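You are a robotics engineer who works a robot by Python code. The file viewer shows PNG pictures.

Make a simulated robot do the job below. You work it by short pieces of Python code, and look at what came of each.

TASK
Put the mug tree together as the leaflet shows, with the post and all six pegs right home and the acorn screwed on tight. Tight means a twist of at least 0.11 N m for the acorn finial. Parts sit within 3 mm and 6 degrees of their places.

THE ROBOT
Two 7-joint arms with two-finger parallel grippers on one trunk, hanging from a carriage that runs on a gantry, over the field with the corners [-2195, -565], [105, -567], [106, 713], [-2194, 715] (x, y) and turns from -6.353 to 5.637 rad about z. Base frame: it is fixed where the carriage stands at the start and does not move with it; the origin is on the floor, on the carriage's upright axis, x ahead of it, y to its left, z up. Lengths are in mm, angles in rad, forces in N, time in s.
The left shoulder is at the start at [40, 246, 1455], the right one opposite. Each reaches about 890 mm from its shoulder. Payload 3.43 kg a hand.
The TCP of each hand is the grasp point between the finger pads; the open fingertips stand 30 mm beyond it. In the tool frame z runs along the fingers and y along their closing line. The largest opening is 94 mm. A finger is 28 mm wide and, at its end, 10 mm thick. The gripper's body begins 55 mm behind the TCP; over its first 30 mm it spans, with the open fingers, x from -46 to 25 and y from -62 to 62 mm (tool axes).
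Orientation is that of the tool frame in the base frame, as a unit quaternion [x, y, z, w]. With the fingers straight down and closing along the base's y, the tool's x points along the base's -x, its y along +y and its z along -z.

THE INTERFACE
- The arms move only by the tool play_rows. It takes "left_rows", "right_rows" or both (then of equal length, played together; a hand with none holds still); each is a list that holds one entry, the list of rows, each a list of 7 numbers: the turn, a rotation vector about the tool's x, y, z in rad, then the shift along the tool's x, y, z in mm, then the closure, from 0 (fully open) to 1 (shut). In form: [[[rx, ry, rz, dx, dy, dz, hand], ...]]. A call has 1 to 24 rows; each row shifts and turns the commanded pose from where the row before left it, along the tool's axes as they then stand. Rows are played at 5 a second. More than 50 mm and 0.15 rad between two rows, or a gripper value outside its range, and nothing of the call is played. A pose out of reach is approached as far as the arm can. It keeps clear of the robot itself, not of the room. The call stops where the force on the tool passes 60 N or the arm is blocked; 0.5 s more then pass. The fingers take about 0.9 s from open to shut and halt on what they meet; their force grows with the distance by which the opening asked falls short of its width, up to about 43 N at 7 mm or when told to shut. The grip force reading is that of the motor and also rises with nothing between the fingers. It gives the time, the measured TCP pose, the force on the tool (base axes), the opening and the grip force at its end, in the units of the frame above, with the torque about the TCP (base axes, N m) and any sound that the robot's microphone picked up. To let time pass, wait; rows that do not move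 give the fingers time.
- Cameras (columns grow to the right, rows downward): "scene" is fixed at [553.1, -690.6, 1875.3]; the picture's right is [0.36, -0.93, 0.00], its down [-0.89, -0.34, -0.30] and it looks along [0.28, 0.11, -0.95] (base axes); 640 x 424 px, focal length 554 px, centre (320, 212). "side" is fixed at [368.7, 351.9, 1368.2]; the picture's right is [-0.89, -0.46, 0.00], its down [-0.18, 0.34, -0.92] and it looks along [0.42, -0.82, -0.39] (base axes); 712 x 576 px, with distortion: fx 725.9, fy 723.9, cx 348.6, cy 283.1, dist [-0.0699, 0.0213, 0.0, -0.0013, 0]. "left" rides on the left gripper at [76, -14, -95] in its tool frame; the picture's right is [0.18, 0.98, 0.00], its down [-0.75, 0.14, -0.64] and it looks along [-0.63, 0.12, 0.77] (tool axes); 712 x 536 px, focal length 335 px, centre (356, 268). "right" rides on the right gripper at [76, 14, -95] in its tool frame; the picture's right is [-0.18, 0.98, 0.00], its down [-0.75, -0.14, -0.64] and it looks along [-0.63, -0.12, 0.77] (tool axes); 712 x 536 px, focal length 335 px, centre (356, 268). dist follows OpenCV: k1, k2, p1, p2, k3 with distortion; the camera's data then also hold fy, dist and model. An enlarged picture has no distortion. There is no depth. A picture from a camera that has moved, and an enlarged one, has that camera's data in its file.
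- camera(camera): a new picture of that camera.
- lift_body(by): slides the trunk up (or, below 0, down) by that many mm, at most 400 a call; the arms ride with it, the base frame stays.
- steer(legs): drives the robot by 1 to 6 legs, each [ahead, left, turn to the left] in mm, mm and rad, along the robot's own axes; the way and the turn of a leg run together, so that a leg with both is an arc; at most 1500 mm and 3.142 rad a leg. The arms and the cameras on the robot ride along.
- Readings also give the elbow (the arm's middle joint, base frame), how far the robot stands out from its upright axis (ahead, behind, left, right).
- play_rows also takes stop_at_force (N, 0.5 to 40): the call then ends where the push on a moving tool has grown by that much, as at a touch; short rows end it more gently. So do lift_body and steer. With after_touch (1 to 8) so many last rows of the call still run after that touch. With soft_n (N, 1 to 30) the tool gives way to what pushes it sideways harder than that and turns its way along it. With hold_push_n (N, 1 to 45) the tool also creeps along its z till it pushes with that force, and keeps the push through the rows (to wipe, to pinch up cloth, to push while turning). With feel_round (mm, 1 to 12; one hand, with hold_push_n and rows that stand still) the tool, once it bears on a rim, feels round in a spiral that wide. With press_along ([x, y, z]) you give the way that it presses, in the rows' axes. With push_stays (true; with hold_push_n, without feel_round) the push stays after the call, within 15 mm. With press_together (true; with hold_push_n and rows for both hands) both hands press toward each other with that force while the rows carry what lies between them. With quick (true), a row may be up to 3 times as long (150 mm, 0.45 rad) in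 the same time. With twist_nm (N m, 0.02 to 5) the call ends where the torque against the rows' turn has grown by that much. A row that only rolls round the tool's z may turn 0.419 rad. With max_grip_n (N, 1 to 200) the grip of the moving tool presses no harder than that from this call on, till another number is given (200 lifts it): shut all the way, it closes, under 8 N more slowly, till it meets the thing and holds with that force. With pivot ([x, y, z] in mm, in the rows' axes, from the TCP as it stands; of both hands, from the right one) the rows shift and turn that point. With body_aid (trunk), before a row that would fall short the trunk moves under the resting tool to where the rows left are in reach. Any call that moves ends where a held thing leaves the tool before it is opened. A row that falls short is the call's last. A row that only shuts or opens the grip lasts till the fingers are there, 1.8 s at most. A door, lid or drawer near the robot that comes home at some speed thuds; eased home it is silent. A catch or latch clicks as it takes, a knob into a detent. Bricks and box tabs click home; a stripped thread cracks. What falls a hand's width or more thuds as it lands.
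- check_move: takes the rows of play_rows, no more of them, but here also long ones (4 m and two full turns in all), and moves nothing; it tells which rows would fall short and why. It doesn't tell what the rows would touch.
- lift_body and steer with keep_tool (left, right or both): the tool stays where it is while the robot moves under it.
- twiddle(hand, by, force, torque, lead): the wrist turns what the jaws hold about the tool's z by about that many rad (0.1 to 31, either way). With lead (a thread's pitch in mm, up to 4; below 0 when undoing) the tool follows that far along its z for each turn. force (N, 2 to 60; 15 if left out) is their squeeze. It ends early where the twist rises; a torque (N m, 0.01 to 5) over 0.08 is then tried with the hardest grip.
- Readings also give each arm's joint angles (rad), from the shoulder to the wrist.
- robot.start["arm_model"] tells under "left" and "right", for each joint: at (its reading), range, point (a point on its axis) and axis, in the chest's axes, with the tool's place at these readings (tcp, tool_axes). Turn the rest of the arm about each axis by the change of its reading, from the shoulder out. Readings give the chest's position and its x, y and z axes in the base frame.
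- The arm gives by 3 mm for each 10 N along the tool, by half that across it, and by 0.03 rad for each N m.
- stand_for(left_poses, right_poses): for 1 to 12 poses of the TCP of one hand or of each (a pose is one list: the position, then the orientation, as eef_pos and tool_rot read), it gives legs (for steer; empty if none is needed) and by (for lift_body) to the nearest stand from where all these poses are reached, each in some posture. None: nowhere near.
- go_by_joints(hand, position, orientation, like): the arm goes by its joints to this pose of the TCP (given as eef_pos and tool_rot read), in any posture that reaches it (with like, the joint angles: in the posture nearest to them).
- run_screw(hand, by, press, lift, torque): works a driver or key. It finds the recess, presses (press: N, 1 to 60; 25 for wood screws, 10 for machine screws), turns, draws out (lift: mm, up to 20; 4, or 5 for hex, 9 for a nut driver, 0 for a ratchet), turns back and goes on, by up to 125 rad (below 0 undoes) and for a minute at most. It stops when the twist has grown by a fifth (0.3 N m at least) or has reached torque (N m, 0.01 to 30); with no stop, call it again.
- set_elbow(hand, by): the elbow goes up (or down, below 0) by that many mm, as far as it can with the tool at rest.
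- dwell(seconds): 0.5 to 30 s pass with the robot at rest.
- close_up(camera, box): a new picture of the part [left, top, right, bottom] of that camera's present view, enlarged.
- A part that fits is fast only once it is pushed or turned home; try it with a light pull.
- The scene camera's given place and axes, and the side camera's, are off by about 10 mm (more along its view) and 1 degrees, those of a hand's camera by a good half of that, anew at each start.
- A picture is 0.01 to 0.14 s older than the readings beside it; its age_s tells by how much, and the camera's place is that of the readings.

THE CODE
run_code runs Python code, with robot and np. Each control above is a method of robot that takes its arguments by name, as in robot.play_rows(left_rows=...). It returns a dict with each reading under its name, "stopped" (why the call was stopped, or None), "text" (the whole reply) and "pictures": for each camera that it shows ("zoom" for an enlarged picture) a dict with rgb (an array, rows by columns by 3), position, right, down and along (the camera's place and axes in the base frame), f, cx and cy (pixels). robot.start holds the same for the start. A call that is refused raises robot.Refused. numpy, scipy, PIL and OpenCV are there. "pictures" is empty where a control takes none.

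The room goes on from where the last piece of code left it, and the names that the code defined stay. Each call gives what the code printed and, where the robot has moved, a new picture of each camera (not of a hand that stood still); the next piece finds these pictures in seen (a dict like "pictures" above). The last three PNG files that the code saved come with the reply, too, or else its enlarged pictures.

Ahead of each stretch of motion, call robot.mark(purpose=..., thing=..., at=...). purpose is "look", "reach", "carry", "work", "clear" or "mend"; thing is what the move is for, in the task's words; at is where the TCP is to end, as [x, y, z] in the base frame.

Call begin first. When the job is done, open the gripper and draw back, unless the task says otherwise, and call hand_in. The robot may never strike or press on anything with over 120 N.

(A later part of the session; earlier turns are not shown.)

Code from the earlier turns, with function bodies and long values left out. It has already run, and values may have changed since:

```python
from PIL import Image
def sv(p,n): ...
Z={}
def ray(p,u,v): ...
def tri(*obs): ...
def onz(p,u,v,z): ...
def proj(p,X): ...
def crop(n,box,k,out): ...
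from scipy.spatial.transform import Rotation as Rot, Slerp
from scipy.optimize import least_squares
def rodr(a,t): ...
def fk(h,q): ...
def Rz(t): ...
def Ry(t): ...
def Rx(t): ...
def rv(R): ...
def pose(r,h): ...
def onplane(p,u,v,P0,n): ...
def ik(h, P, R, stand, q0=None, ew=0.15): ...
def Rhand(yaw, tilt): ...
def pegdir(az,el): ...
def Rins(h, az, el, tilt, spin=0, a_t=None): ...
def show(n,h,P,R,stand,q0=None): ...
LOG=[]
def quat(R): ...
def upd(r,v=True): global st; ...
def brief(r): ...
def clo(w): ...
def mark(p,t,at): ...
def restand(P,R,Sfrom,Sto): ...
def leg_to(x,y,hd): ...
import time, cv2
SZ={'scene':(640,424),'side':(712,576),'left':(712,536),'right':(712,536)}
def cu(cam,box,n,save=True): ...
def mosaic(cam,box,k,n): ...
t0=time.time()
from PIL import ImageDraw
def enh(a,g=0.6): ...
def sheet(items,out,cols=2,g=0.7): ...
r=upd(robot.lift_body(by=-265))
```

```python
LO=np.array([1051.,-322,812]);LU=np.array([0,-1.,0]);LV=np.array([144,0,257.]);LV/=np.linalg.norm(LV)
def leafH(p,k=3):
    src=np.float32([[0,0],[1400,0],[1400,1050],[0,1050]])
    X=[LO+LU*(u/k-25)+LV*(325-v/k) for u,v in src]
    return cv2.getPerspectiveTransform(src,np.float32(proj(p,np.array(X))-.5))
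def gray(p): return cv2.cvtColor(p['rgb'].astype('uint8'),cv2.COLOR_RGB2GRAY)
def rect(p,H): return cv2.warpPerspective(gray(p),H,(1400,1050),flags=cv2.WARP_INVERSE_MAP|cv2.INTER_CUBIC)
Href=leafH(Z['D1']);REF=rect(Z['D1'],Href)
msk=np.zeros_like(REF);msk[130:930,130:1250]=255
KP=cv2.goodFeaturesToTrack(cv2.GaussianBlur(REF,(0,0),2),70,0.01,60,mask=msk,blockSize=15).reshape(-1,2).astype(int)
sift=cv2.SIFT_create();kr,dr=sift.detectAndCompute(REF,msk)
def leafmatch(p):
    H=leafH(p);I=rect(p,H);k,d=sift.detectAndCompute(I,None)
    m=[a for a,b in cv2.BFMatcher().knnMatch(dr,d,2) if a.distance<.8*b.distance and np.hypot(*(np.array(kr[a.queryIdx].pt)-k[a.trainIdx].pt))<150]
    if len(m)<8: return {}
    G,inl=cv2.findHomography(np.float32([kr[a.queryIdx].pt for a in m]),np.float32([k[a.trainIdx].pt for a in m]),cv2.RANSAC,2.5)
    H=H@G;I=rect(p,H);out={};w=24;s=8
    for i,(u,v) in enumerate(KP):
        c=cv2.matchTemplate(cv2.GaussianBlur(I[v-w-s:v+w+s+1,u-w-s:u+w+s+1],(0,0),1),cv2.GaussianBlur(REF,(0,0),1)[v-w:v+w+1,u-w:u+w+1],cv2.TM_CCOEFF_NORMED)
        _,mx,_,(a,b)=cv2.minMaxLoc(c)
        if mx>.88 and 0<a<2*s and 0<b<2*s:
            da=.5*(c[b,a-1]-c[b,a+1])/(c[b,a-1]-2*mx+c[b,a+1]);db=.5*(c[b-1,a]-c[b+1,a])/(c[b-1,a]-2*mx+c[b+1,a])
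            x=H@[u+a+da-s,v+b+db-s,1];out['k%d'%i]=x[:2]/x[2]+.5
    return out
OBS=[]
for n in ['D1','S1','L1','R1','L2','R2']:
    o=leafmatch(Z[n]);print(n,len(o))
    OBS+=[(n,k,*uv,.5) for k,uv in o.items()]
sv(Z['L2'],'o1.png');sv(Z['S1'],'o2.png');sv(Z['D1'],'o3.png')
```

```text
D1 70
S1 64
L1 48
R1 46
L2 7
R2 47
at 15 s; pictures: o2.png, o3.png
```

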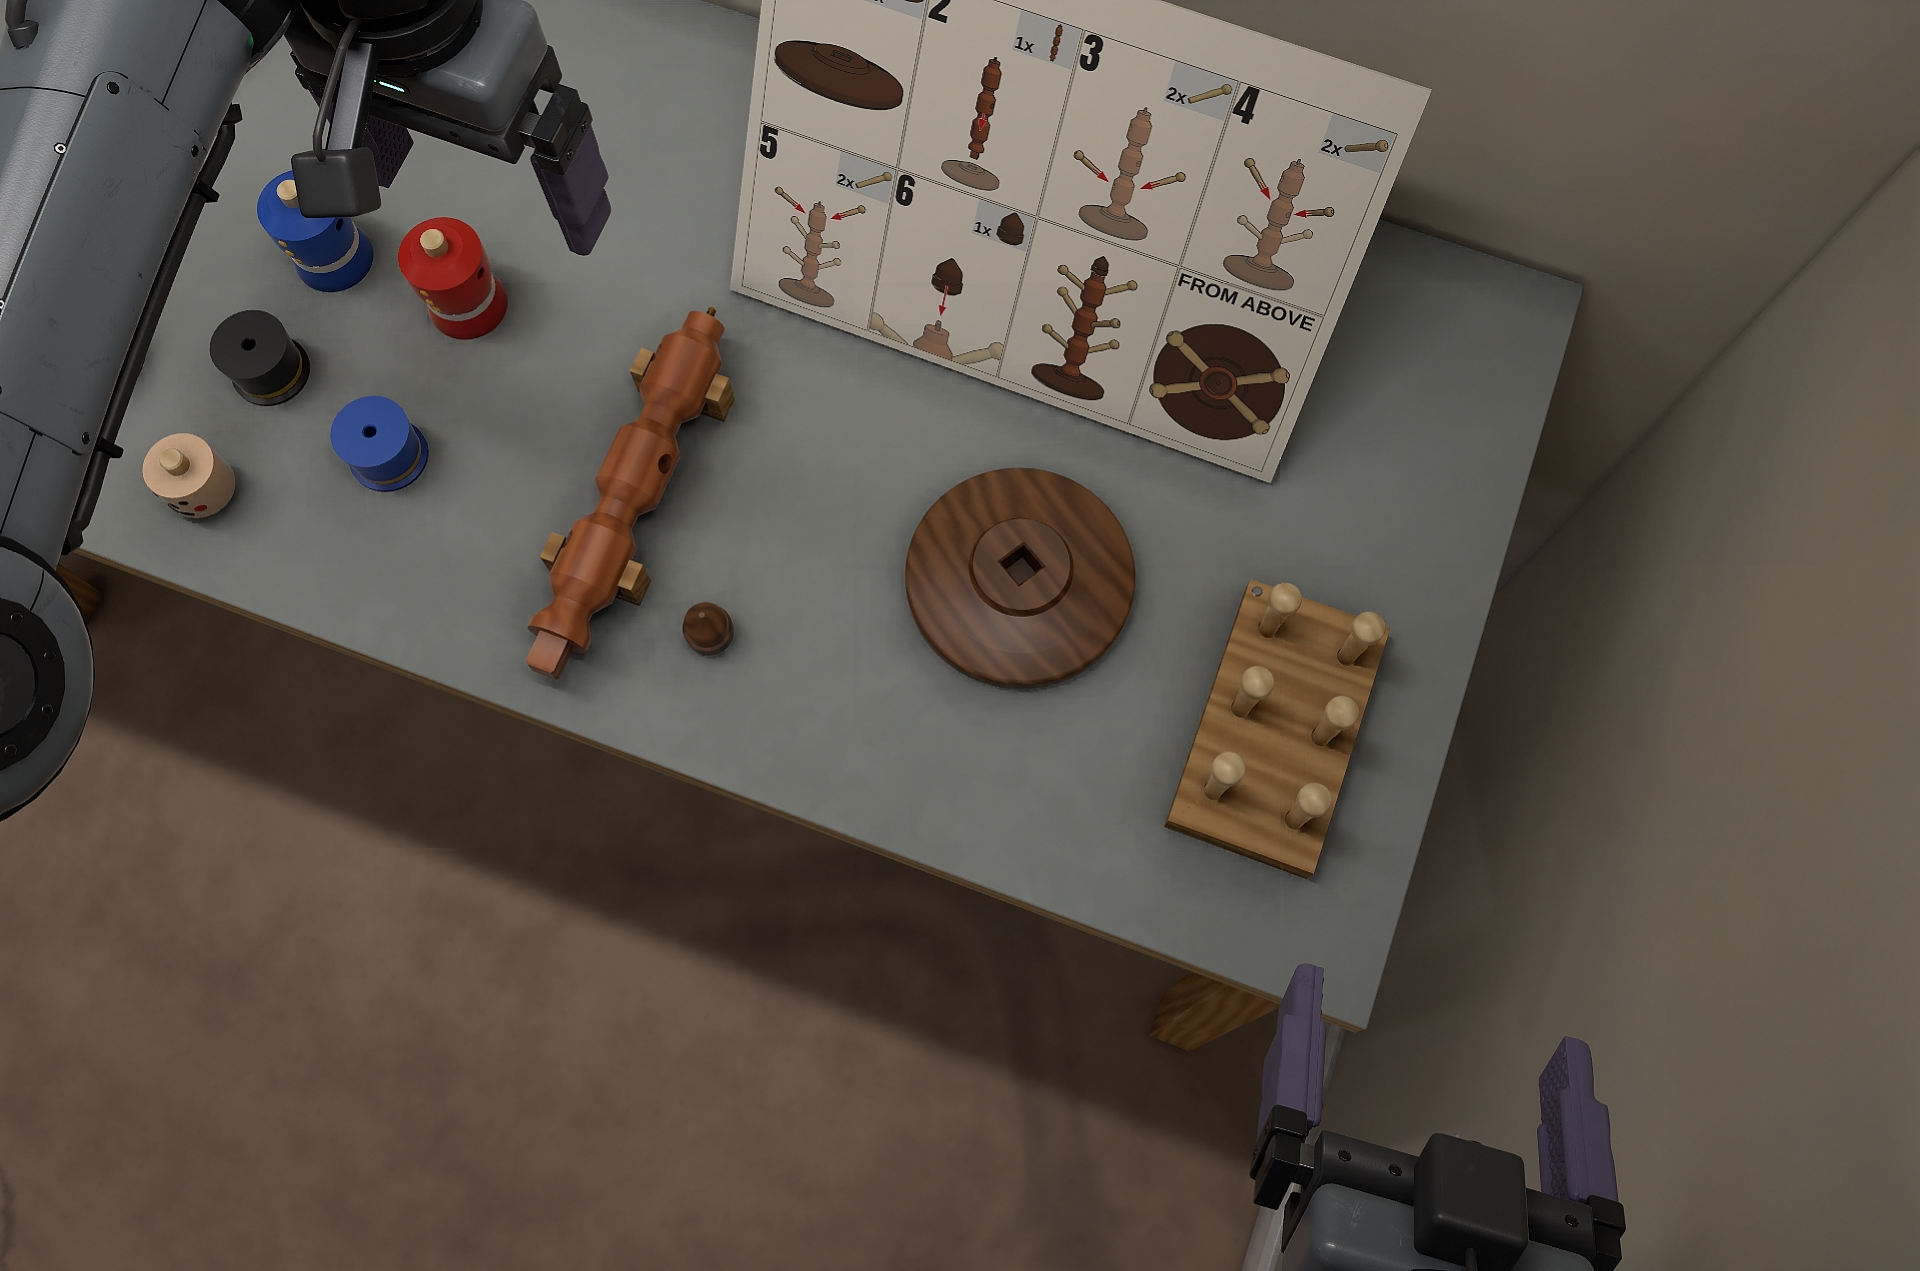

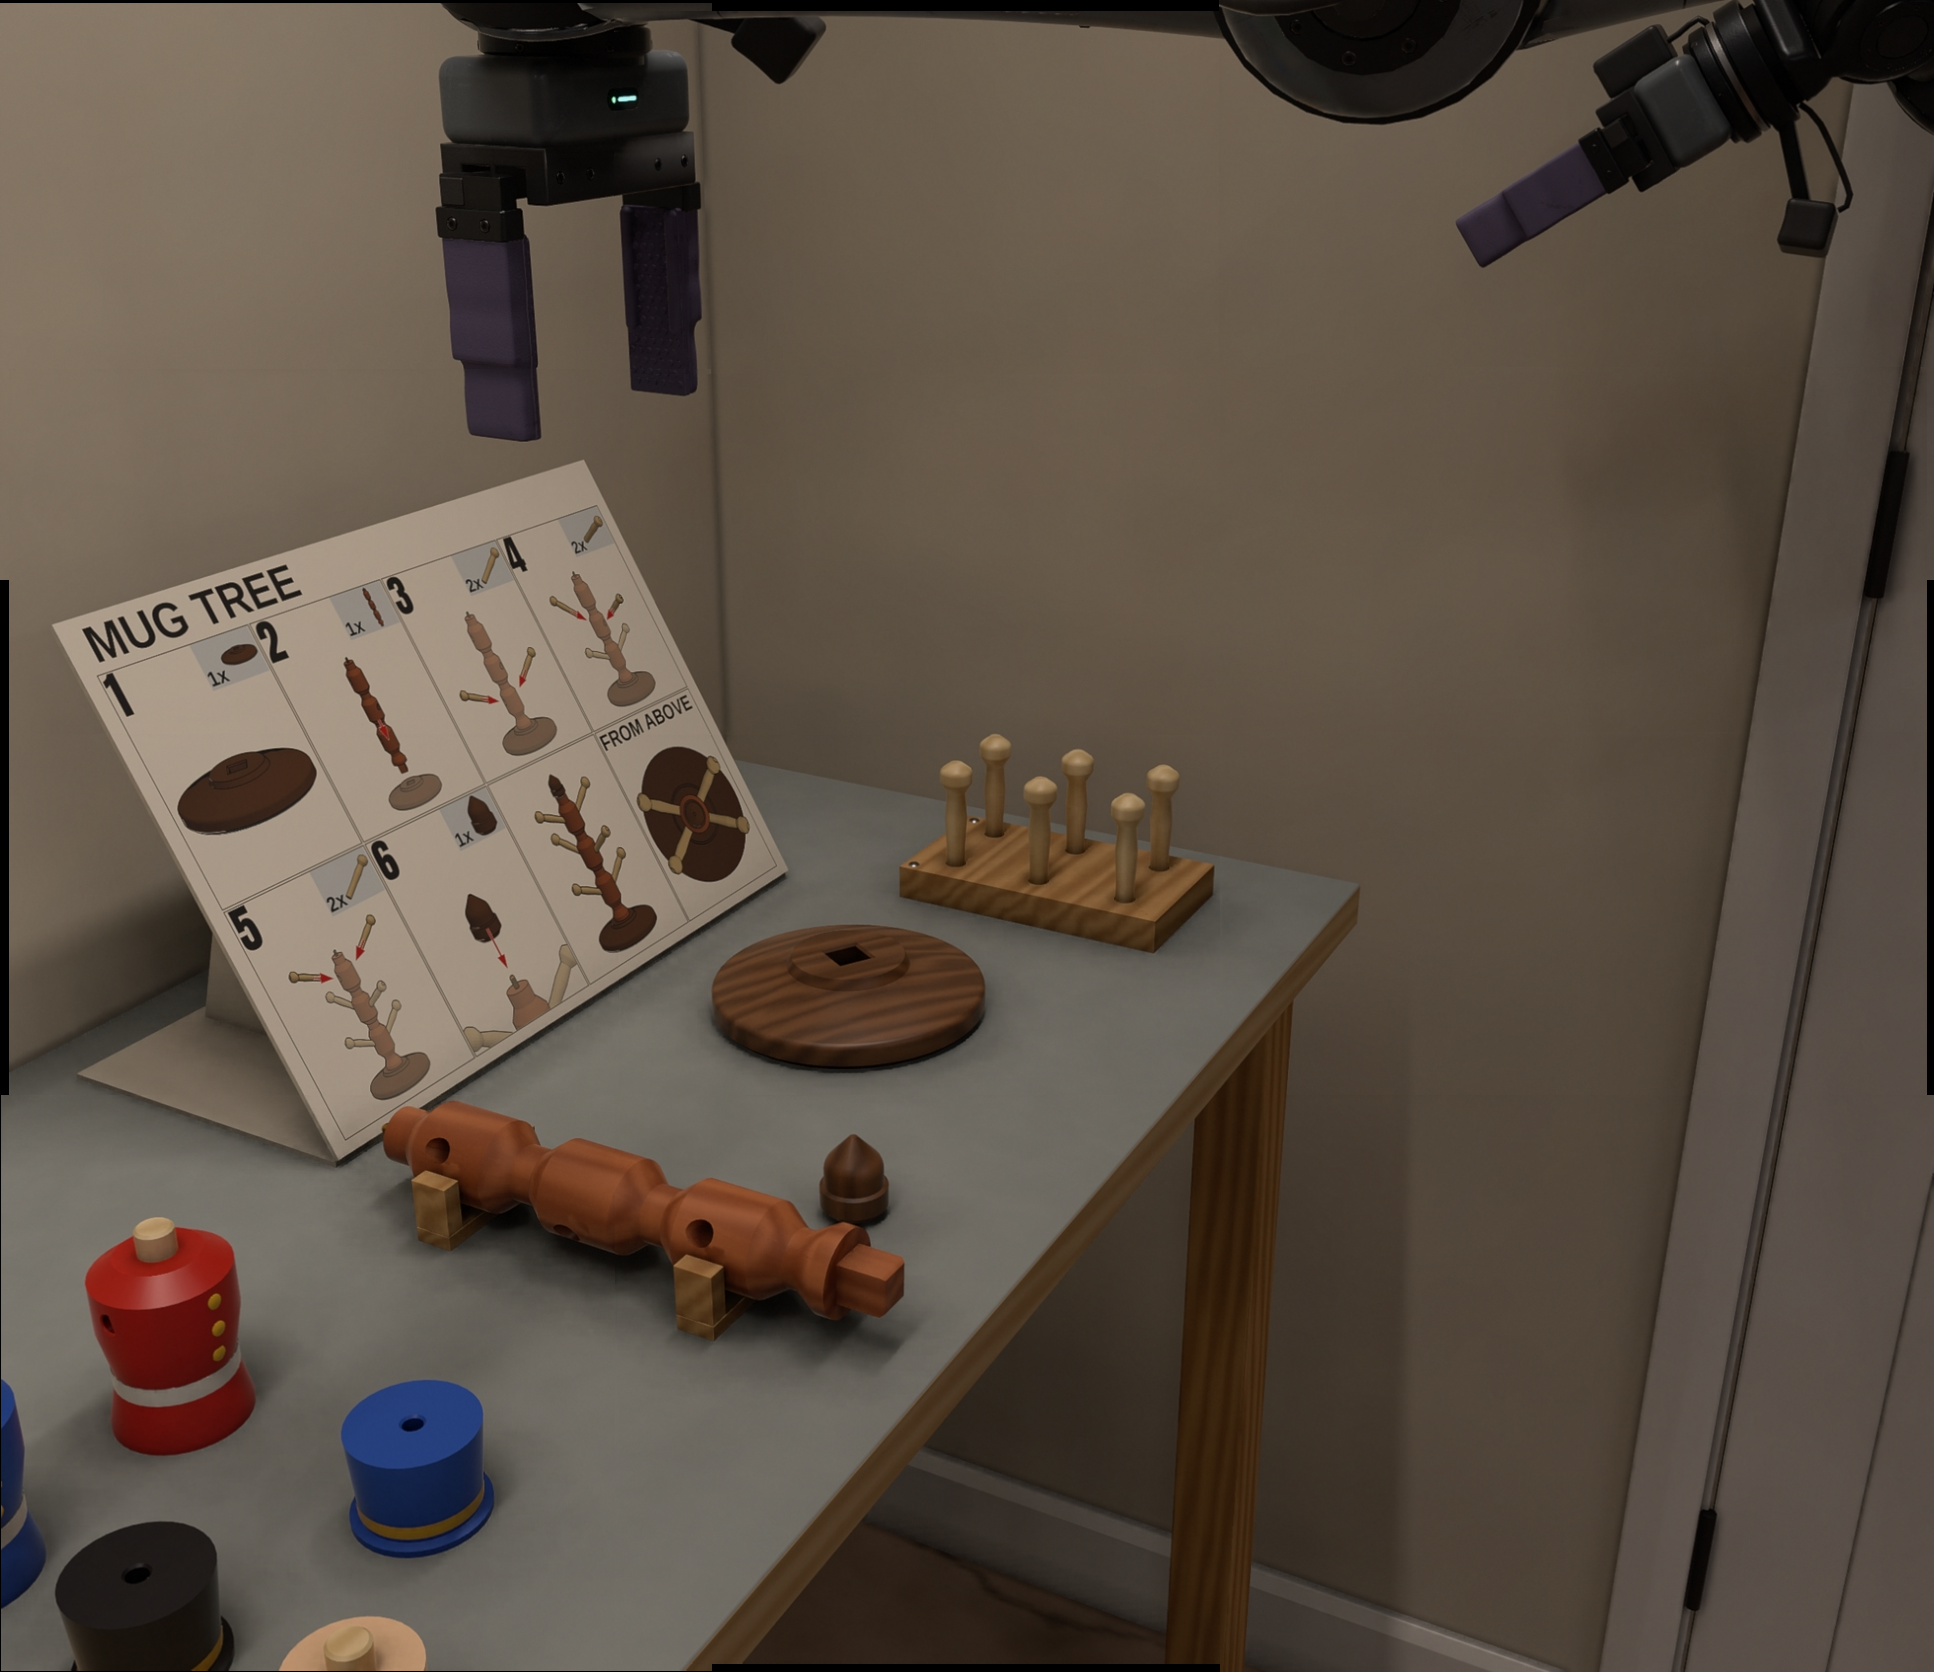

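```python
sv(Z['L2'],'L2.png')
cu('side',[180,275,300,372],'d_L2b',False);cu('scene',[375,330,485,403],'s_R2',False)
sheet(['d_L2b','s_R2'],'o4.png')
```

```text
at 15 s; pictures: o4.png
```

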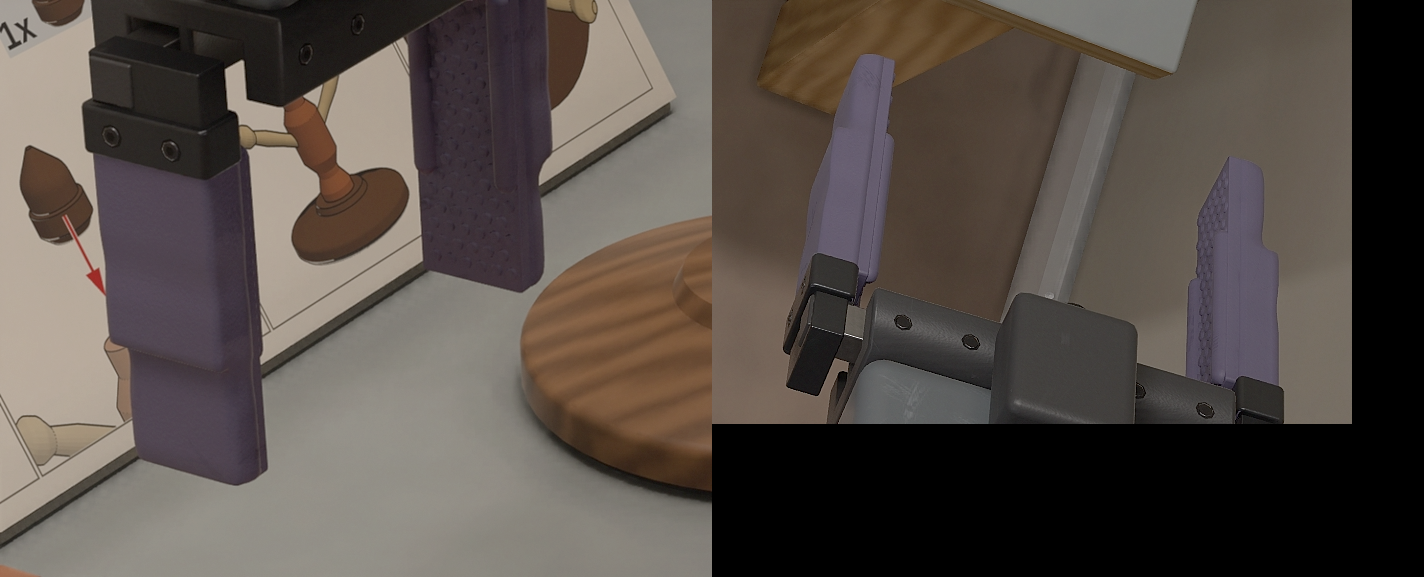

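View /workdir/runs/start0/L2.png

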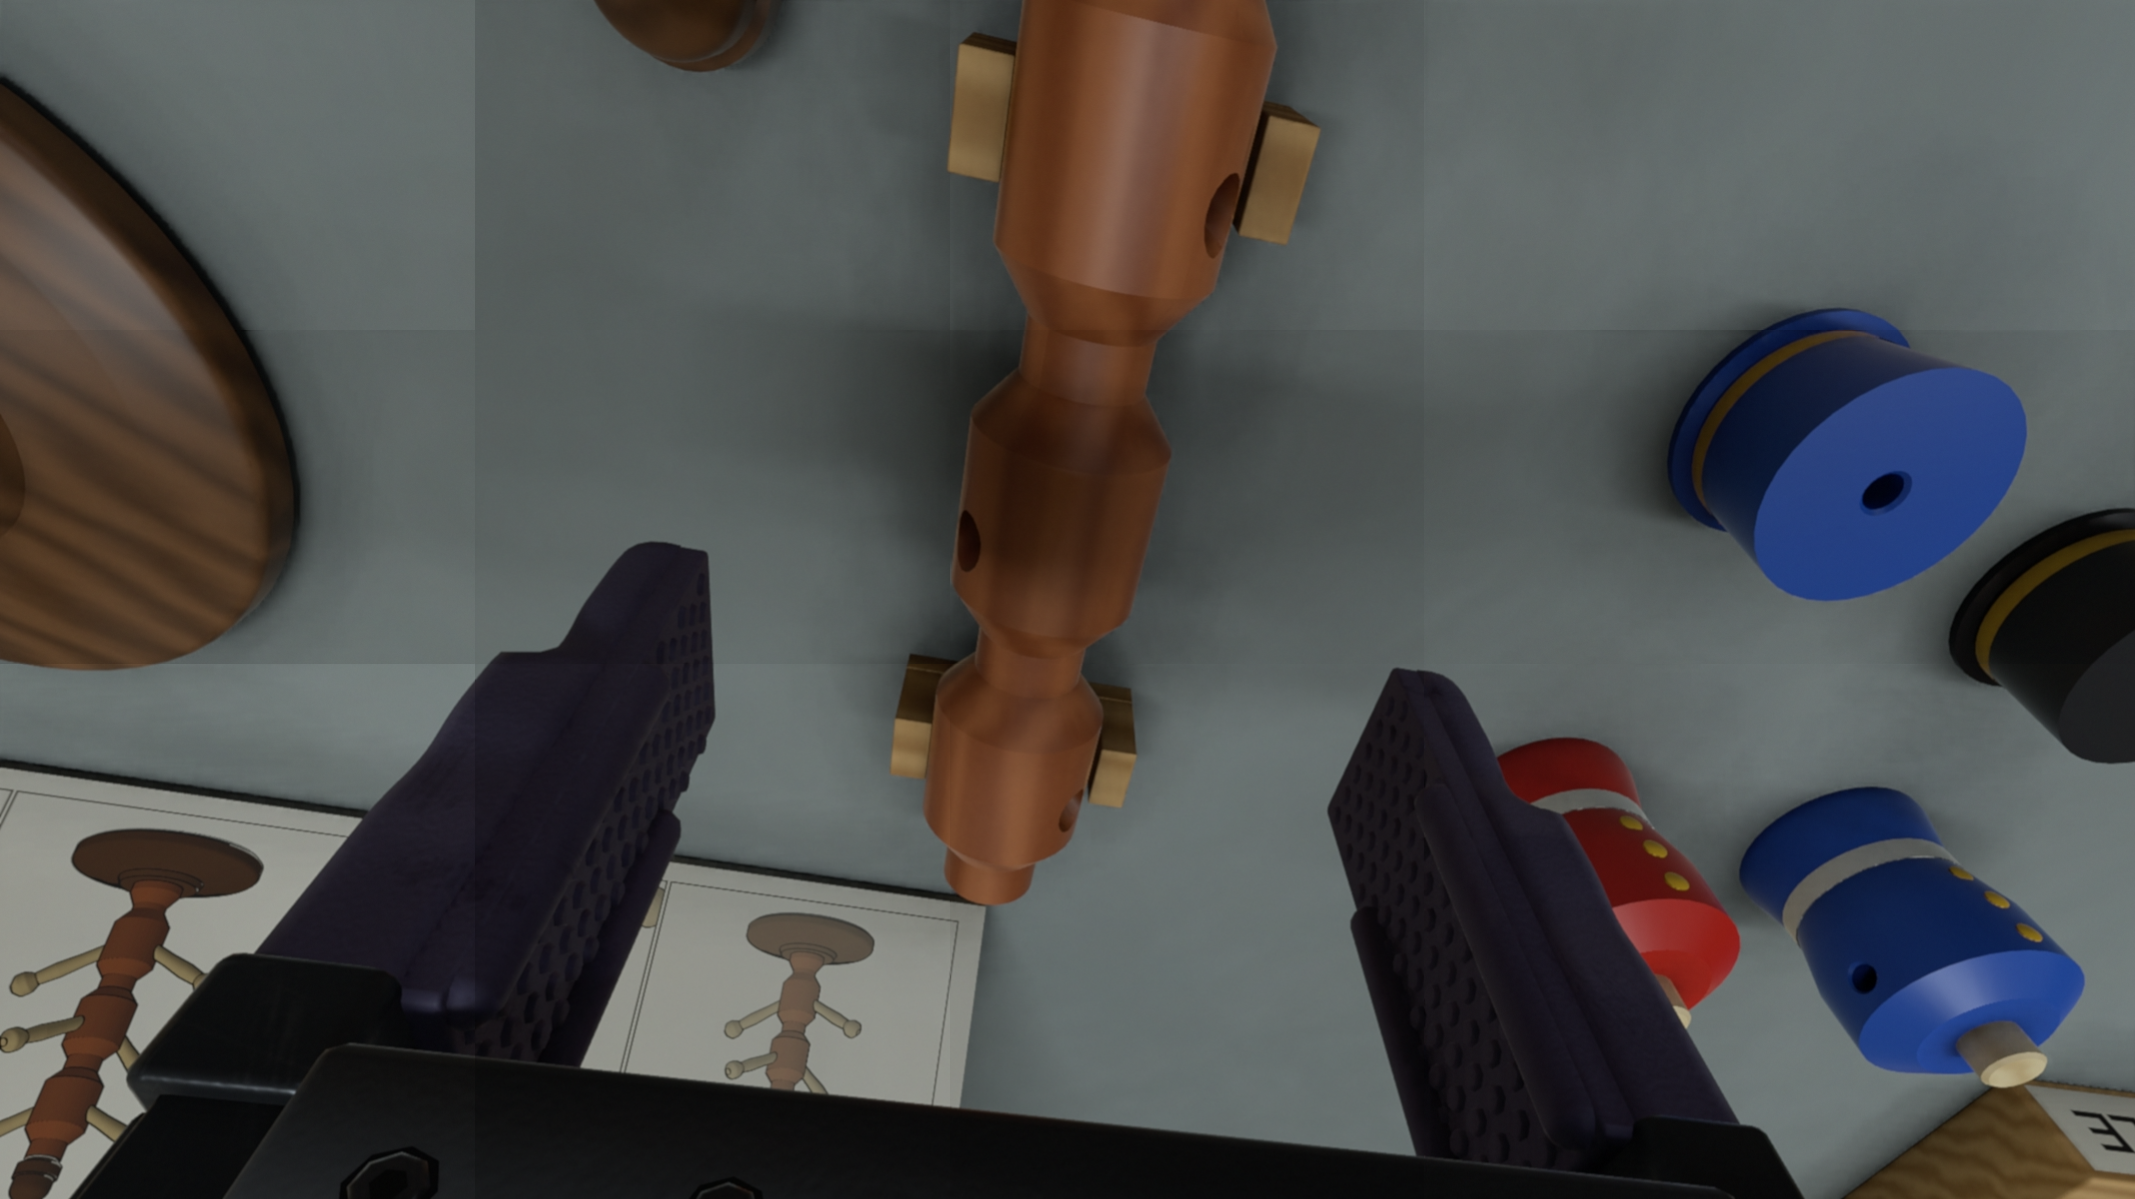

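```python
Z['hand1'].update(cam='side',stop=2);Z['r0a'].update(cam='right',stop=2)
def add(name,*a,s=1.2):
    for i in range(0,len(a),3): OBS.append((a[i],name,a[i+1],a[i+2],s))
add('c1a','s_post1',181,90,'d_post1',66,364,'L2',1286,244,'L1',1175,96)
add('c1b','s_post1',160,134,'d_post1',149,392,'L2',1320,128,'L1',1188,36)
add('c1c','s_post1',183,143,'d_post1',175,367,'L2',1270,116)
add('c1d','s_post1',203,99,'d_post1',93,341,'L2',1240,234)
add('c1e','s_post1',341,148,'L2',948,170,'L1',1007,56);add('c1f','s_post1',320,194,'L2',960,43)
add('c2a','s_post2',285,136,'d_post2',115,304,'L2',1122,807,'L1',1097,458)
add('c2b','s_post2',265,178,'d_post2',187,328,'L2',1136,755,'L1',1106,419)
add('c2c','s_post2',287,186,'d_post2',216,306,'L2',1103,749);add('c2d','s_post2',308,145,'d_post2',144,283,'L2',1090,803)
add('c2e','s_post2',440,190,'L2',892,773,'L1',963,434);add('c2f','s_post2',421,232,'L2',895,718,'L1',967,393)
add('hatb','S1',369.5,431,'D1',412.5,1423,'L1',1498,236,'L2',1886,493);add('hatk','S1',248.5,344,'D1',136,1572,'L1',1692,359)
add('pinr','S1',432.5,240,'D1',154,1228,'L1',1404.5,565);add('pinh','S1',172,459,'D1',349,1641,'L1',1858,101);add('pinb','L1',1619,603,'L2',2014,1069)
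add('so0','s_base',299,156,'d_base',301,225,'L1',424,234,'R2',1359,267,s=2);add('so1','s_base',253,191,'d_base',336,254,'L1',444,186,'R2',1415,238,s=2)
add('so2','s_base',290,233,'d_base',411,233,'L1',386,144,'R2',1381,232,s=2);add('so3','s_base',336,199,'d_base',373,201,'L1',367,193,'R2',1321,259,s=2)
add('r0','s_pegs',266,31,'d_pegs',67,371,'L1',81,239);add('r1','s_pegs',160,340,'d_pegs',548,474,'R2',1074,68);add('r2','s_pegs',348,407,'d_pegs',658,367,'R2',702,132)
add('r1b','d_pegs',545,533,'s_pegs',157,347);add('r2b','d_pegs',656,425,'R2',691,48,'s_pegs',342,414)
add('t1','d_pegs',206,285,'R2',750,358);add('t0','s_pegs',275,45,'d_pegs',93,367,'L1',57,217)
add('ltr','S1',1432,89,'D1',584,459,'R2',958,819);add('ltl','D1',52,625,'R2',1567,726,'r0a',125,353);add('tfar','S1',1583,283,'R2',671,495,s=2);add('lfoot','D1',77,1074,'r0a',79,60)
FO=[('lfa','left',1,-1,435,95),('lfa','left',-1,-1,448,380),('lfb','left',1,1,327,114),('lfb','left',-1,1,213,356),
('rfa','right',1,-1,335,99),('rfa','right',-1,-1,454,359),('rfb','right',1,1,282,99),('rfb','right',-1,1,273,394),
('d_L1','left',-1,-1,478,402),('d_L1','left',1,-1,587,413),('d_L1','left',1,1,297,498),('d_L2b','left',-1,-1,424,269),('d_L2b','left',1,-1,524,293),('d_L2b','left',1,1,268,471),
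('s_L1','left',1,-1,357,379),('s_L1','left',-1,1,46,164),('s_R1','right',-1,1,143,58),('s_R1','right',-1,-1,522,165),('s_R1','right',1,-1,481,230),
('s_R2','right',-1,1,181,59),('s_R2','right',-1,-1,517,156),('s_R2','right',1,-1,486,213),('hand1','right',-1,-1,56,351)]
def orth(M):
    u,_,v=np.linalg.svd(M);return u@v
def camR(p): return orth(np.c_[p['right'],p['down'],p['along']])
NOM={c:(np.array(robot.start['pictures'][c]['position']),camR(robot.start['pictures'][c])) for c in ['scene','side']}
for h,s in [('left',1),('right',-1)]:
    NOM[h]=(np.array([76,-14.*s,-95]),orth(np.c_[[.1841*s,.9829,0],[-.7534,.141*s,-.6423],[-.6313,.1184*s,.7665]]))
def ex(v): return Rot.from_rotvec(v).as_matrix()
PTS={}
def BA(verbose=True):
    global CAL,HP,FG
    cams=['scene','side','left','right']
    hs=sorted({(Z[o[0]]['cam'],Z[o[0]]['stop']) for o in OBS if Z[o[0]]['cam'] in('left','right')}|{(o[1],Z[o[0]]['stop']) for o in FO})
    from collections import Counter
    cnt=Counter(o[1] for o in OBS);ob=[o for o in OBS if cnt[o[1]]>1];names=sorted({o[1] for o in ob});ix={n:i for i,n in enumerate(names)}
    X0=np.array([PTS[n] if n in PTS else tri(*[(Z[o[0]],o[2],o[3]) for o in ob if o[1]==n])[0] for n in names])
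    pics=sorted({o[0] for o in ob});G={n:(np.array([ix[o[1]] for o in ob if o[0]==n]),np.array([o[2:] for o in ob if o[0]==n],float)) for n in pics}
    H0={k:pose(LOG[k[1]-1],k[0]) for k in hs};n0=24+6*len(hs)+3
    def unpack(x):
        C={c:(NOM[c][0]+x[6*i:6*i+3],NOM[c][1]@ex(x[6*i+3:6*i+6]/1000)) for i,c in enumerate(cams)}
        H={k:(H0[k][0]+x[24+6*i:27+6*i],H0[k][1]@ex(x[27+6*i:30+6*i]/1000)) for i,k in enumerate(hs)}
        return C,H,np.array([12.5,47.5,30])+x[n0-3:n0],x[n0:].reshape(-1,3)
    def pr(p,C,H,X):
        t,R=C[p['cam']]
        if p['cam'] in('left','right'):
            a,B=H[(p['cam'],p['stop'])];t,R=a+B@t,B@R
        d=(X-t)@R;return np.array([p['cx'],p['cy']])+p['f']*d[...,:2]/d[...,2:]
    def f(x,rep=False):
        C,H,F,X=unpack(x)
        r=[x[:12]/np.tile([10,10,10,17,17,17],2),x[12:24]/np.tile([6,6,6,10,10,10],2),x[24:n0-3]/np.tile([.5,.5,.5,1.2,1.2,1.2],len(hs)),x[n0-3:n0]/[2,1,.7]]
        for n in pics:
            i,o=G[n];e=pr(Z[n],C,H,X[i])-o[:,:2];r.append((e/o[:,2:]).ravel())
            if rep: print(n,'rms %.2f'%np.sqrt((e**2).mean()),[(names[j],e[k].round(1).tolist()) for k,j in enumerate(i) if np.abs(e[k]).max()>2.6])
        for n,h,sx,sy,u,v in FO:
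            a,B=H[(h,Z[n]['stop'])];e=pr(Z[n],C,H,a+B@(F*[sx,sy,1]))-[u,v];r.append(e/(3 if Z[n]['cam']==h else 1.5))
            if rep and np.abs(e).max()>2.5: print('finger',n,sx,sy,e.round(1))
        return np.concatenate(r)
    s=least_squares(f,np.r_[np.zeros(n0),X0.ravel()],loss='soft_l1',f_scale=2,x_scale='jac',max_nfev=25)
    CAL,HP,FG,X=unpack(s.x);PTS.update(dict(zip(names,X)))
    if verbose:
        f(s.x,True);sd=np.sqrt(np.diag(np.linalg.inv(s.jac.T@s.jac)))
        for i,c in enumerate(cams): print(c,s.x[6*i:6*i+6].round(1),'+-',sd[6*i:6*i+6].round(1))
        for i,k in enumerate(hs): print(k,s.x[24+6*i:30+6*i].round(1))
        print(FG)
t0=time.time();BA();print(time.time()-t0)
for n in PTS:
    if n[0]!='k': print(n,PTS[n].round(1),end='; ')
```

```text
D1 rms 0.57 [('k39', [0.5, -3.0])]
L1 rms 0.80 [('c1a', [-2.7, -0.2]), ('c1b', [-3.0, -0.8])]
L2 rms 0.55 []
R1 rms 0.18 []
R2 rms 0.48 []
S1 rms 0.67 []
d_base rms 2.38 [('so0', [-5.6, -3.0])]
d_pegs rms 1.72 [('r0', [0.5, -4.0]), ('t0', [1.2, -3.4])]
d_post1 rms 1.60 [('c1b', [-3.4, -0.1])]
d_post2 rms 0.31 []
r0a rms 2.19 [('ltl', [-3.3, 1.5])]
s_base rms 3.11 [('so0', [-1.3, 5.7]), ('so1', [0.5, 3.1]), ('so2', [0.7, 3.1]), ('so3', [0.7, 4.7])]
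s_pegs rms 3.85 [('r1', [1.8, 5.1]), ('r2', [0.2, 6.8]), ('r1b', [-0.8, 5.6]), ('r2b', [-2.5, 6.7]), ('t0', [-1.2, 3.6])]
s_post1 rms 1.45 []
s_post2 rms 0.47 []
finger lfa 1 -1 [ 38.5 -11.2]
finger lfa -1 -1 [ 34.5 -13.4]
finger lfb 1 1 [ 35.7 -16.2]
finger lfb -1 1 [ 36.4 -15.3]
finger rfa 1 -1 [20.3 52.3]
finger rfa -1 -1 [15.2 39.2]
finger rfb 1 1 [ 0.7 57.1]
finger rfb -1 1 [ 2.7 49.8]
finger d_L1 -1 -1 [-20.1  -2.6]
finger d_L1 1 -1 [-22.4  -1.4]
finger d_L1 1 1 [-22.6  -2. ]
finger d_L2b -1 -1 [-8.3  2.3]
finger d_L2b 1 -1 [-10.3   2.9]
finger d_L2b 1 1 [-8.6  4. ]
finger s_L1 1 -1 [-24.7 -14.6]
finger s_L1 -1 1 [-26.5 -14.7]
finger s_R1 -1 1 [-5.8 -2. ]
finger s_R2 -1 -1 [ 4.9 -2.6]
finger s_R2 1 -1 [ 5.8 -0.9]
finger hand1 -1 -1 [-5.5 -5. ]
scene [ 0.5 -0.9 11.2  1.4  0.9  6.8] +- [2.1 1.8 2.  2.4 2.1 1.8]
side [ 0.8  0.4 -3.1 -2.9  0.1 -5.7] +- [2.4 2.  2.  2.  1.9 2.4]
left [ 2.1 -0.6  1.7  7.6 -0.4  3.1] +- [0.8 1.  0.9 3.  2.3 1.8]
right [-1.1  0.7 -3.  -0.7  0.8 -0.2] +- [1.1 0.4 1.1 2.9 2.1 1.7]
('left', 4) [-0.6 -1.7 -2.6  0.2  1.1  1. ]
('left', 5) [-3.3 -1.9  1.2  2.2  0.5 -0.9]
('right', 2) [-0.7 -0.5 -0.3  1.1 -4.  -1.1]
('right', 4) [ 0.1  0.8  0.7 -0.8 -1.2 -0.7]
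('right', 5) [-0.5  0.8  1.4 -1.1 -2.9 -1.4]
[13.395 47.624 30.27 ]
3.575817823410034
c1a [ 836.6 -288.1  833.3]; c1b [ 817.1 -287.9  833. ]; c1c [ 817.  -297.8  833. ]; c1d [ 836.5 -297.7  833. ]; c1e [ 836.3 -355.4  833. ]; c1f [ 816.7 -355.4  833. ]; c2a [ 984.9 -289.   832.9]; c2b [ 965.5 -289.   832.8]; c2c [ 965.4 -298.6  832.9]; c2d [ 985.1 -298.6  832.8]; c2e [ 984.7 -355.7  832.8]; c2f [ 965.2 -356.1  833.2]; hatb [ 858.6 -142.6  841.1]; hatk [888.8 -33.8 841.3]; lfoot [1238.9 -314.8  810. ]; ltl [1210.9 -321.6 1062.2]; ltr [1201.7 -738.1 1063.7]; pinb [990.4 -32.  886.3]; pinh [789.5 -33.3 854.6]; pinr [ 987.6 -144.1  889. ]; r0 [ 971.4 -741.5  825. ]; r1 [ 794.9 -742.9  822.7]; r1b [ 794.9 -742.5  802. ]; r2 [ 794.4 -840.9  823.1]; r2b [ 794.3 -840.7  802. ]; so0 [ 939.8 -590.5  833.9]; so1 [ 921. -579.  834.]; so2 [ 909.7 -598.5  834.1]; so3 [ 928.7 -610.7  833.8]; t0 [ 964.6 -748.2  825.1]; t1 [ 965.5 -835.   822.6]; tfar [1288.3 -902.9  799.4];
at 15 s; pictures: none, as the robot has not moved
```

```python
_ls=least_squares
def least_squares(f,x0,**k):
    if k.get('loss')=='soft_l1' and k.get('max_nfev')==25:
        s=_ls(f,x0,method='lm',diff_step=None,jac='3-point') if False else _ls(f,x0,x_scale=1.0,max_nfev=60)
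        s=_ls(f,s.x,loss='soft_l1',f_scale=2,max_nfev=60);print('cost',s.cost,s.nfev,len(s.fun));return s
    return _ls(f,x0,**k)
BA()
for n in PTS:
    if n[0]!='k': print(n,PTS[n].round(1),end='; ')
```

```text
cost 44.088510954283564 4 865
D1 rms 0.15 []
L1 rms 0.41 []
L2 rms 0.23 []
R1 rms 0.05 []
R2 rms 0.33 []
S1 rms 0.13 []
d_base rms 2.19 [('so0', [-5.2, -2.4])]
d_pegs rms 0.48 []
d_post1 rms 0.46 []
d_post2 rms 0.38 []
r0a rms 0.25 []
s_base rms 1.24 []
s_pegs rms 1.01 [('r2b', [-3.1, 0.5])]
s_post1 rms 0.34 []
s_post2 rms 0.56 []
finger lfa -1 -1 [-0.6 -2.6]
finger rfb -1 1 [0.7 5.1]
scene [-5.6  6.4 24.7  3.7  7.9  3.3] +- [1.5 1.  1.  1.6 1.2 0.9]
side [-4.3  6.7  1.1 -3.6 -6.4 -7.1] +- [1.  1.  1.1 1.2 0.9 1.5]
left [ 5.4  1.4  2.4 -3.8  3.4 -2.9] +- [0.3 0.2 0.6 1.9 1.3 1.1]
right [-4.7  0.1 -4.6 -1.9  5.8 -1.4] +- [0.3 0.2 0.6 1.9 1.1 1.1]
('left', 4) [-0.  -0.3 -0.7  0.4  0.5 -0.3]
('left', 5) [ 0.   0.2  1.3 -0.2 -0.6 -0. ]
('right', 2) [ 0.1  0.2 -0.1 -0.3 -0.2 -0.3]
('right', 4) [ 0.3 -0.1  0.2  0.1 -0.8 -0.6]
('right', 5) [-0.3  0.  -0.4  0.4  1.1  0.3]
[13.608 47.895 30.068]
c1a [ 839.1 -283.   833.3]; c1b [ 819.5 -283.   833. ]; c1c [ 819.5 -292.8  833.1]; c1d [ 839.1 -292.5  833.2]; c1e [ 839.1 -350.5  832.8]; c1f [ 819.4 -350.5  832.3]; c2a [ 988.9 -282.9  833. ]; c2b [ 969.3 -283.   832.8]; c2c [ 969.2 -292.6  832.9]; c2d [ 989.1 -292.5  832.9]; c2e [ 989.6 -350.1  831.6]; c2f [ 969.6 -350.6  832.4]; hatb [ 860.4 -136.7  840.9]; hatk [890.4 -26.8 841.2]; lfoot [1259.8 -317.2  801.6]; ltl [1217.7 -316.2 1063.8]; ltr [1211.7 -736.1 1065.2]; pinb [989.5 -28.  890.2]; pinh [790.5 -27.3 854.2]; pinr [ 990.3 -137.   889.7]; r0 [ 979.8 -741.6  821.7]; r1 [ 800.2 -741.8  821.9]; r1b [ 800.6 -742.2  800.4]; r2 [ 800.8 -841.6  821.8]; r2b [ 800.6 -841.4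  800.4]; so0 [ 945.6 -587.4  833.2]; so1 [ 926.5 -575.8  833.4]; so2 [ 915.2 -595.5  833.5]; so3 [ 934.6 -607.8  833.1]; t0 [ 973.  -748.3  822. ]; t1 [ 974.  -835.   821.3]; tfar [1301.5 -904.6  797.8];
at 15 s; pictures: none, as the robot has not moved
```

```python
def hp(h,stop): return HP[(h,stop)] if (h,stop) in HP else pose(LOG[stop-1],h)
def cal(n,frame=None):
    p=Z[n] if isinstance(n,str) else n;t,R=CAL[p['cam']]
    if p['cam'] in('left','right') and frame!='tool':
        a,B=hp(p['cam'],p['stop']);t,R=a+B@t,B@R
    return {**p,'position':t,'right':R[:,0],'down':R[:,1],'along':R[:,2]}
def T(*a): return tri(*[(cal(a[i]),a[i+1],a[i+2]) for i in range(0,len(a),3)])
def unit(v): v=np.asarray(v,float);return v/np.linalg.norm(v)
for s,d in [((160,264),(425,363)),((209,281),(475,318)),((135,319),(532,399)),((182,339),(571,349))]: print(T('s_post1',*s,'d_post1',*d))
print('holes',T('s_post1',208,101,'d_post1',122,294,'L2',1222,215),T('d_post2',171,239,'L2',1071,810,'L1',1069,453),T('s_post2',326,341,'L2',969,541,'L1',1013,266))
print('stud',T('s_post2',411,66,'d_post2',52,188,'L1',1014,533))
print('acorn',T('s_post1',444,236,'d_post1',460,77))
S=[(314,52),(278,159),(240,270),(420,89),(386,198),(349,310)]
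D=[(173,174),(331,204),(496,235),(247,125),(401,153),(562,182)]
for s,d in zip(S,D): print(T('s_pegs',*s,'d_pegs',*d))
def sil(p,O,a,prof,ns=6):
    # silhouette points of a turned part: array (segment, side, sample, 3)
    a=unit(a);c=p['position']-O;ch=c@a;e1=c-ch*a;D=np.linalg.norm(e1);e1/=D;e2=np.cross(a,e1)
    prof=np.asarray(prof,float);t=(np.arange(ns)+.8)/(ns+.6);out=[]
    for (h0,r0),(h1,r1) in zip(prof[:-1],prof[1:]):
        h=h0+t*(h1-h0);r=r0+t*(r1-r0);k=(r1-r0)/(h1-h0) if abs(h1-h0)>1e-6 else 1e6
        cs=(r+k*(ch-h))/D;sn=np.sqrt(np.where(abs(cs)<.98,1-cs**2,np.nan))
        out.append([O+h[:,None]*a+(r*cs)[:,None]*e1+s*(r*sn)[:,None]*e2 for s in(1,-1)])
    return np.array(out)
def circ(O,a,r,n=48):
    a=unit(a);e1=unit(np.cross(a,[.3,.5,.81]));e2=np.cross(a,e1);t=np.linspace(0,2*np.pi,n)[:,None]
    return O+r*(np.cos(t)*e1+np.sin(t)*e2)
def over(p,pts=(),lines=(),g=.75,box=None,k=1):
    im=Image.fromarray(enh(p['rgb'],g));o=np.zeros(2)
    if box is not None: im=im.crop(box);o=np.array(box[:2])
    if k!=1: im=im.resize((int(im.width*k),int(im.height*k)),Image.BICUBIC)
    d=ImageDraw.Draw(im);cols=['lime','cyan','red','yellow','magenta']
    for i,X in enumerate(pts):
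        X=np.asarray(X).reshape(-1,3);X=X[np.isfinite(X).all(1)]
        for u,v in (proj(p,X)-o)*k-.5: d.rectangle([round(u-.5),round(v-.5),round(u+.5),round(v+.5)],fill=cols[i%5])
    for X in lines: d.line([tuple(x) for x in (proj(p,X)-o)*k-.5],fill='cyan')
    return im
POST=[(0,21),(6,21),(19,13),(27,13),(39,23),(79,23),(89,13),(103,13),(114,23),(154,23),(164,13),(178,13),(189,23),(229,23),(240,14),(256,14)]
O=np.array([769.5,-316.7,829]);a=np.array([1,0,0.])
sheet([over(cal(n),[sil(cal(n),O,a,POST)],box=b) for n,b in [('s_post1',None),('s_post2',None),('d_post1',None),('d_post2',None)]],'o5.png')
```

```text
(array([ 770.12 , -308.063,  840.776]), [0.08, 0.08])
(array([ 770.487, -327.921,  839.677]), [0.35, 0.35])
(array([ 746.625, -308.429,  839.966]), [0.69, 0.69])
(array([ 747.071, -327.577,  839.563]), [0.62, 0.62])
holes (array([ 835.628, -298.258,  842.306]), [0.61, 0.19, 0.45]) (array([ 985.38 , -298.354,  841.876]), [0.27, 0.34, 0.28]) (array([ 909.984, -336.99 ,  840.979]), [0.03, 0.07, 0.04])
stud (array([1036.974, -317.188,  830.455]), [0.27, 0.5, 0.76])
acorn (array([ 818.074, -404.29 ,  842.241]), [0.1, 0.1])
(array([ 949.636, -763.265,  892.442]), [0.71, 0.71])
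(array([ 890.056, -763.168,  892.548]), [0.64, 0.64])
(array([ 830.069, -762.75 ,  892.9  ]), [0.59, 0.59])
(array([ 949.364, -818.353,  892.734]), [0.53, 0.53])
(array([ 889.76 , -818.535,  892.707]), [0.69, 0.69])
(array([ 829.681, -817.799,  893.196]), [0.55, 0.55])
at 15 s; pictures: o5.png
```

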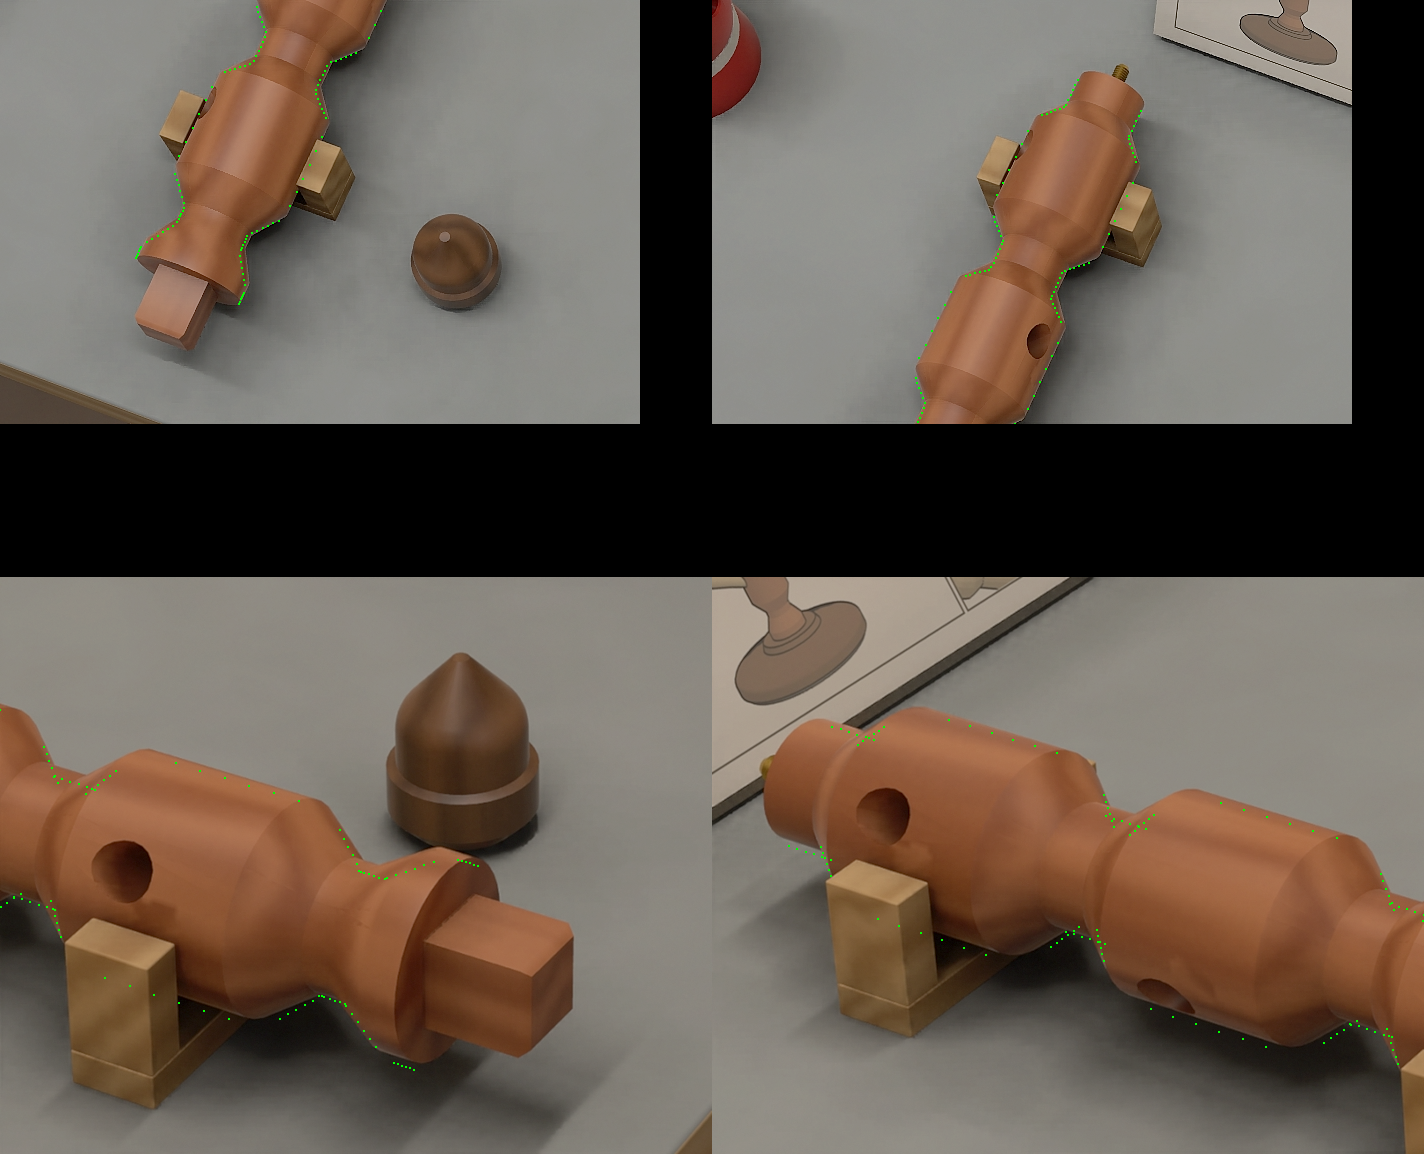

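```python
from scipy.ndimage import map_coordinates,gaussian_filter
def lab(p):
    if '_lab' not in Z.get(p.get('_n'),p): pass
    return cv2.GaussianBlur(cv2.cvtColor(enh(p['rgb'],.8),cv2.COLOR_RGB2LAB).astype('float32')*np.float32([.7,1.5,1.5]),(0,0),1.0)
def efit(model,x0,pics,sig,radii=(12,8,5,3,3),thr=1.0,v=True):
    # model(x,p): curves, array (..., samples, 3); sig: prior width of each parameter
    x0=np.array(x0,float);x=x0.copy();sig=np.array(sig,float);L=[lab(p) for p in pics]
    def uvs(x,p):
        c=model(x,p);c=c.reshape(-1,c.shape[-2],3);return proj(p,c)
    for rr in radii:
        E=[]
        for p,l in zip(pics,L):
            uv=uvs(x,p);t=np.gradient(uv,axis=1);n=np.stack([-t[...,1],t[...,0]],-1);n/=np.linalg.norm(n,axis=-1,keepdims=True)+1e-9
            uv=uv.reshape(-1,2);n=n.reshape(-1,2);H,W=l.shape[:2]
            ok=np.isfinite(n).all(1)&np.isfinite(uv).all(1);ok[ok]&=(uv[ok,0]>rr+2)&(uv[ok,0]<W-rr-2)&(uv[ok,1]>rr+2)&(uv[ok,1]<H-rr-2)
            i=np.where(ok)[0]
            if 'mask' in p and len(i): i=i[p['mask'](uv[i,0],uv[i,1])]
            s=np.arange(-rr,rr+.01,.25);q=uv[i,None]+s[None,:,None]*n[i,None]-.5
            if len(i)==0: E.append((i,np.zeros((0,2)),np.zeros((0,2))));continue
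            val=lambda q:np.stack([map_coordinates(l[...,c],[q[...,1],q[...,0]],order=1) for c in range(3)],-1)
            g=np.linalg.norm(val(q+.75*n[i,None])-val(q-.75*n[i,None]),axis=-1)/1.5
            j=(g*(1-.3*(s/rr)**2)).argmax(1);good=(g[np.arange(len(i)),j]>thr)&(j>0)&(j<len(s)-1)
            E.append((i[good],(uv[i]+s[j][:,None]*n[i])[good],n[i][good]))
        def f(y):
            xx=x0+(y-1)*sig
            return np.concatenate([np.nan_to_num(((uvs(xx,p).reshape(-1,2)[i]-e)*n).sum(1)) for p,(i,e,n) in zip(pics,E)]+[(y-1)])
        s_=_ls(f,1+(x-x0)/sig,loss='cauchy',f_scale=max(.8,rr/4));x=x0+(s_.x-1)*sig
    if v:
        k=0;o=[]
        for i,_,_ in E: o.append((len(i),round(float(np.median(abs(s_.fun[k:k+len(i)]))),2) if len(i) else None));k+=len(i)
        print('fit',x.round(2),'\n +-',(np.sqrt(np.diag(np.linalg.pinv(s_.jac.T@s_.jac)))*sig).round(2),o)
    return x
def postprof(y):
    rc,rn,rb,rt,h1,h2,h3,b0,b1,n0,n1,pitch,t0,t1=y
    P=[(0,rc),(h1,rc),(h2,rn),(h3,rn)]
    for k in range(3): P+=[(b0+k*pitch,rb),(b1+k*pitch,rb)]+([(n0+k*pitch,rn),(n1+k*pitch,rn)] if k<2 else [(t0,rt),(t1,rt)])
    return P
def m(x,p): return sil(p,np.array([770.2,x[0],x[1]]),[1,x[2]/1000,x[3]/1000],postprof(x[4:]))
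pics=[cal(n) for n in ['s_post1','s_post2','d_post1','d_post2','L1','L2']]
xp=efit(m,[-317.8,830,3,0,21,13,23,14,6,19,27,39,79,89,103,75,240,256],pics,[3,3,20,20]+[2]*14)
POST=postprof(xp[4:])
O=np.array([770.2,xp[0],xp[1]]);a=unit([1,xp[2]/1000,xp[3]/1000])
for X in [[835.63,-298.26,842.3],[909.98,-336.99,840.98],[985.38,-298.35,841.88]]:
    d=X-O;h=d@a;d=d-h*a;print(h,np.linalg.norm(d),np.degrees(np.arctan2(d[2],d[1])))
sheet([over(p,[m(xp,p)],[circ(O+256*a,a,POST[-1][1]),circ(O,a,POST[0][1])]) for p in pics[:4]],'o6.png')
# leaflet, rectified
K=np.array([PTS[n] for n in PTS if n[0]=='k']);c0=K.mean(0);nn=np.linalg.svd(K-c0)[2][2];lu=unit(np.cross(nn,[0,0,1]));lu*=-np.sign(lu[1]);lv=np.cross(nn,lu);lv*=np.sign(lv[2])
p=cal(mosaic('scene',[240,0,480,165],6,'Sleaf'))
src=np.float32([[0,0],[1800,0],[1800,1200],[0,1200]]);X=np.array([c0+lu*(u-900)/4.3+lv*(560-v)/4.3 for u,v in src])
LF=cv2.warpPerspective(p['rgb'],cv2.getPerspectiveTransform(src,np.float32(proj(p,X))),(1800,1200),flags=cv2.WARP_INVERSE_MAP|cv2.INTER_CUBIC)
Image.fromarray(enh(LF,.7)).save('leaf.png')
```

```text
fit [-317.54  830.12    0.39   -0.61   21.01   14.01   22.99   13.86    8.23   20.11   26.21   39.37   79.06   91.25  103.19   74.95  241.31  256.  ] 
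 +- [0.04 0.05 0.3  0.38 0.05 0.03 0.03 0.06 0.29 0.25 0.2  0.13 0.12 0.12 0.14 0.07 0.22 2.  ] [(96, 0.23), (90, 0.23), (88, 0.24), (107, 0.25), (129, 0.5), (133, 0.45)]
65.43005776493365 22.80102382726052 32.39612217405259
139.765864515475 22.365315267837705 150.71189389774506
215.1802387890394 22.500617443599136 31.88995669887149
at 15 s; pictures: o6.png, leaf.png
```

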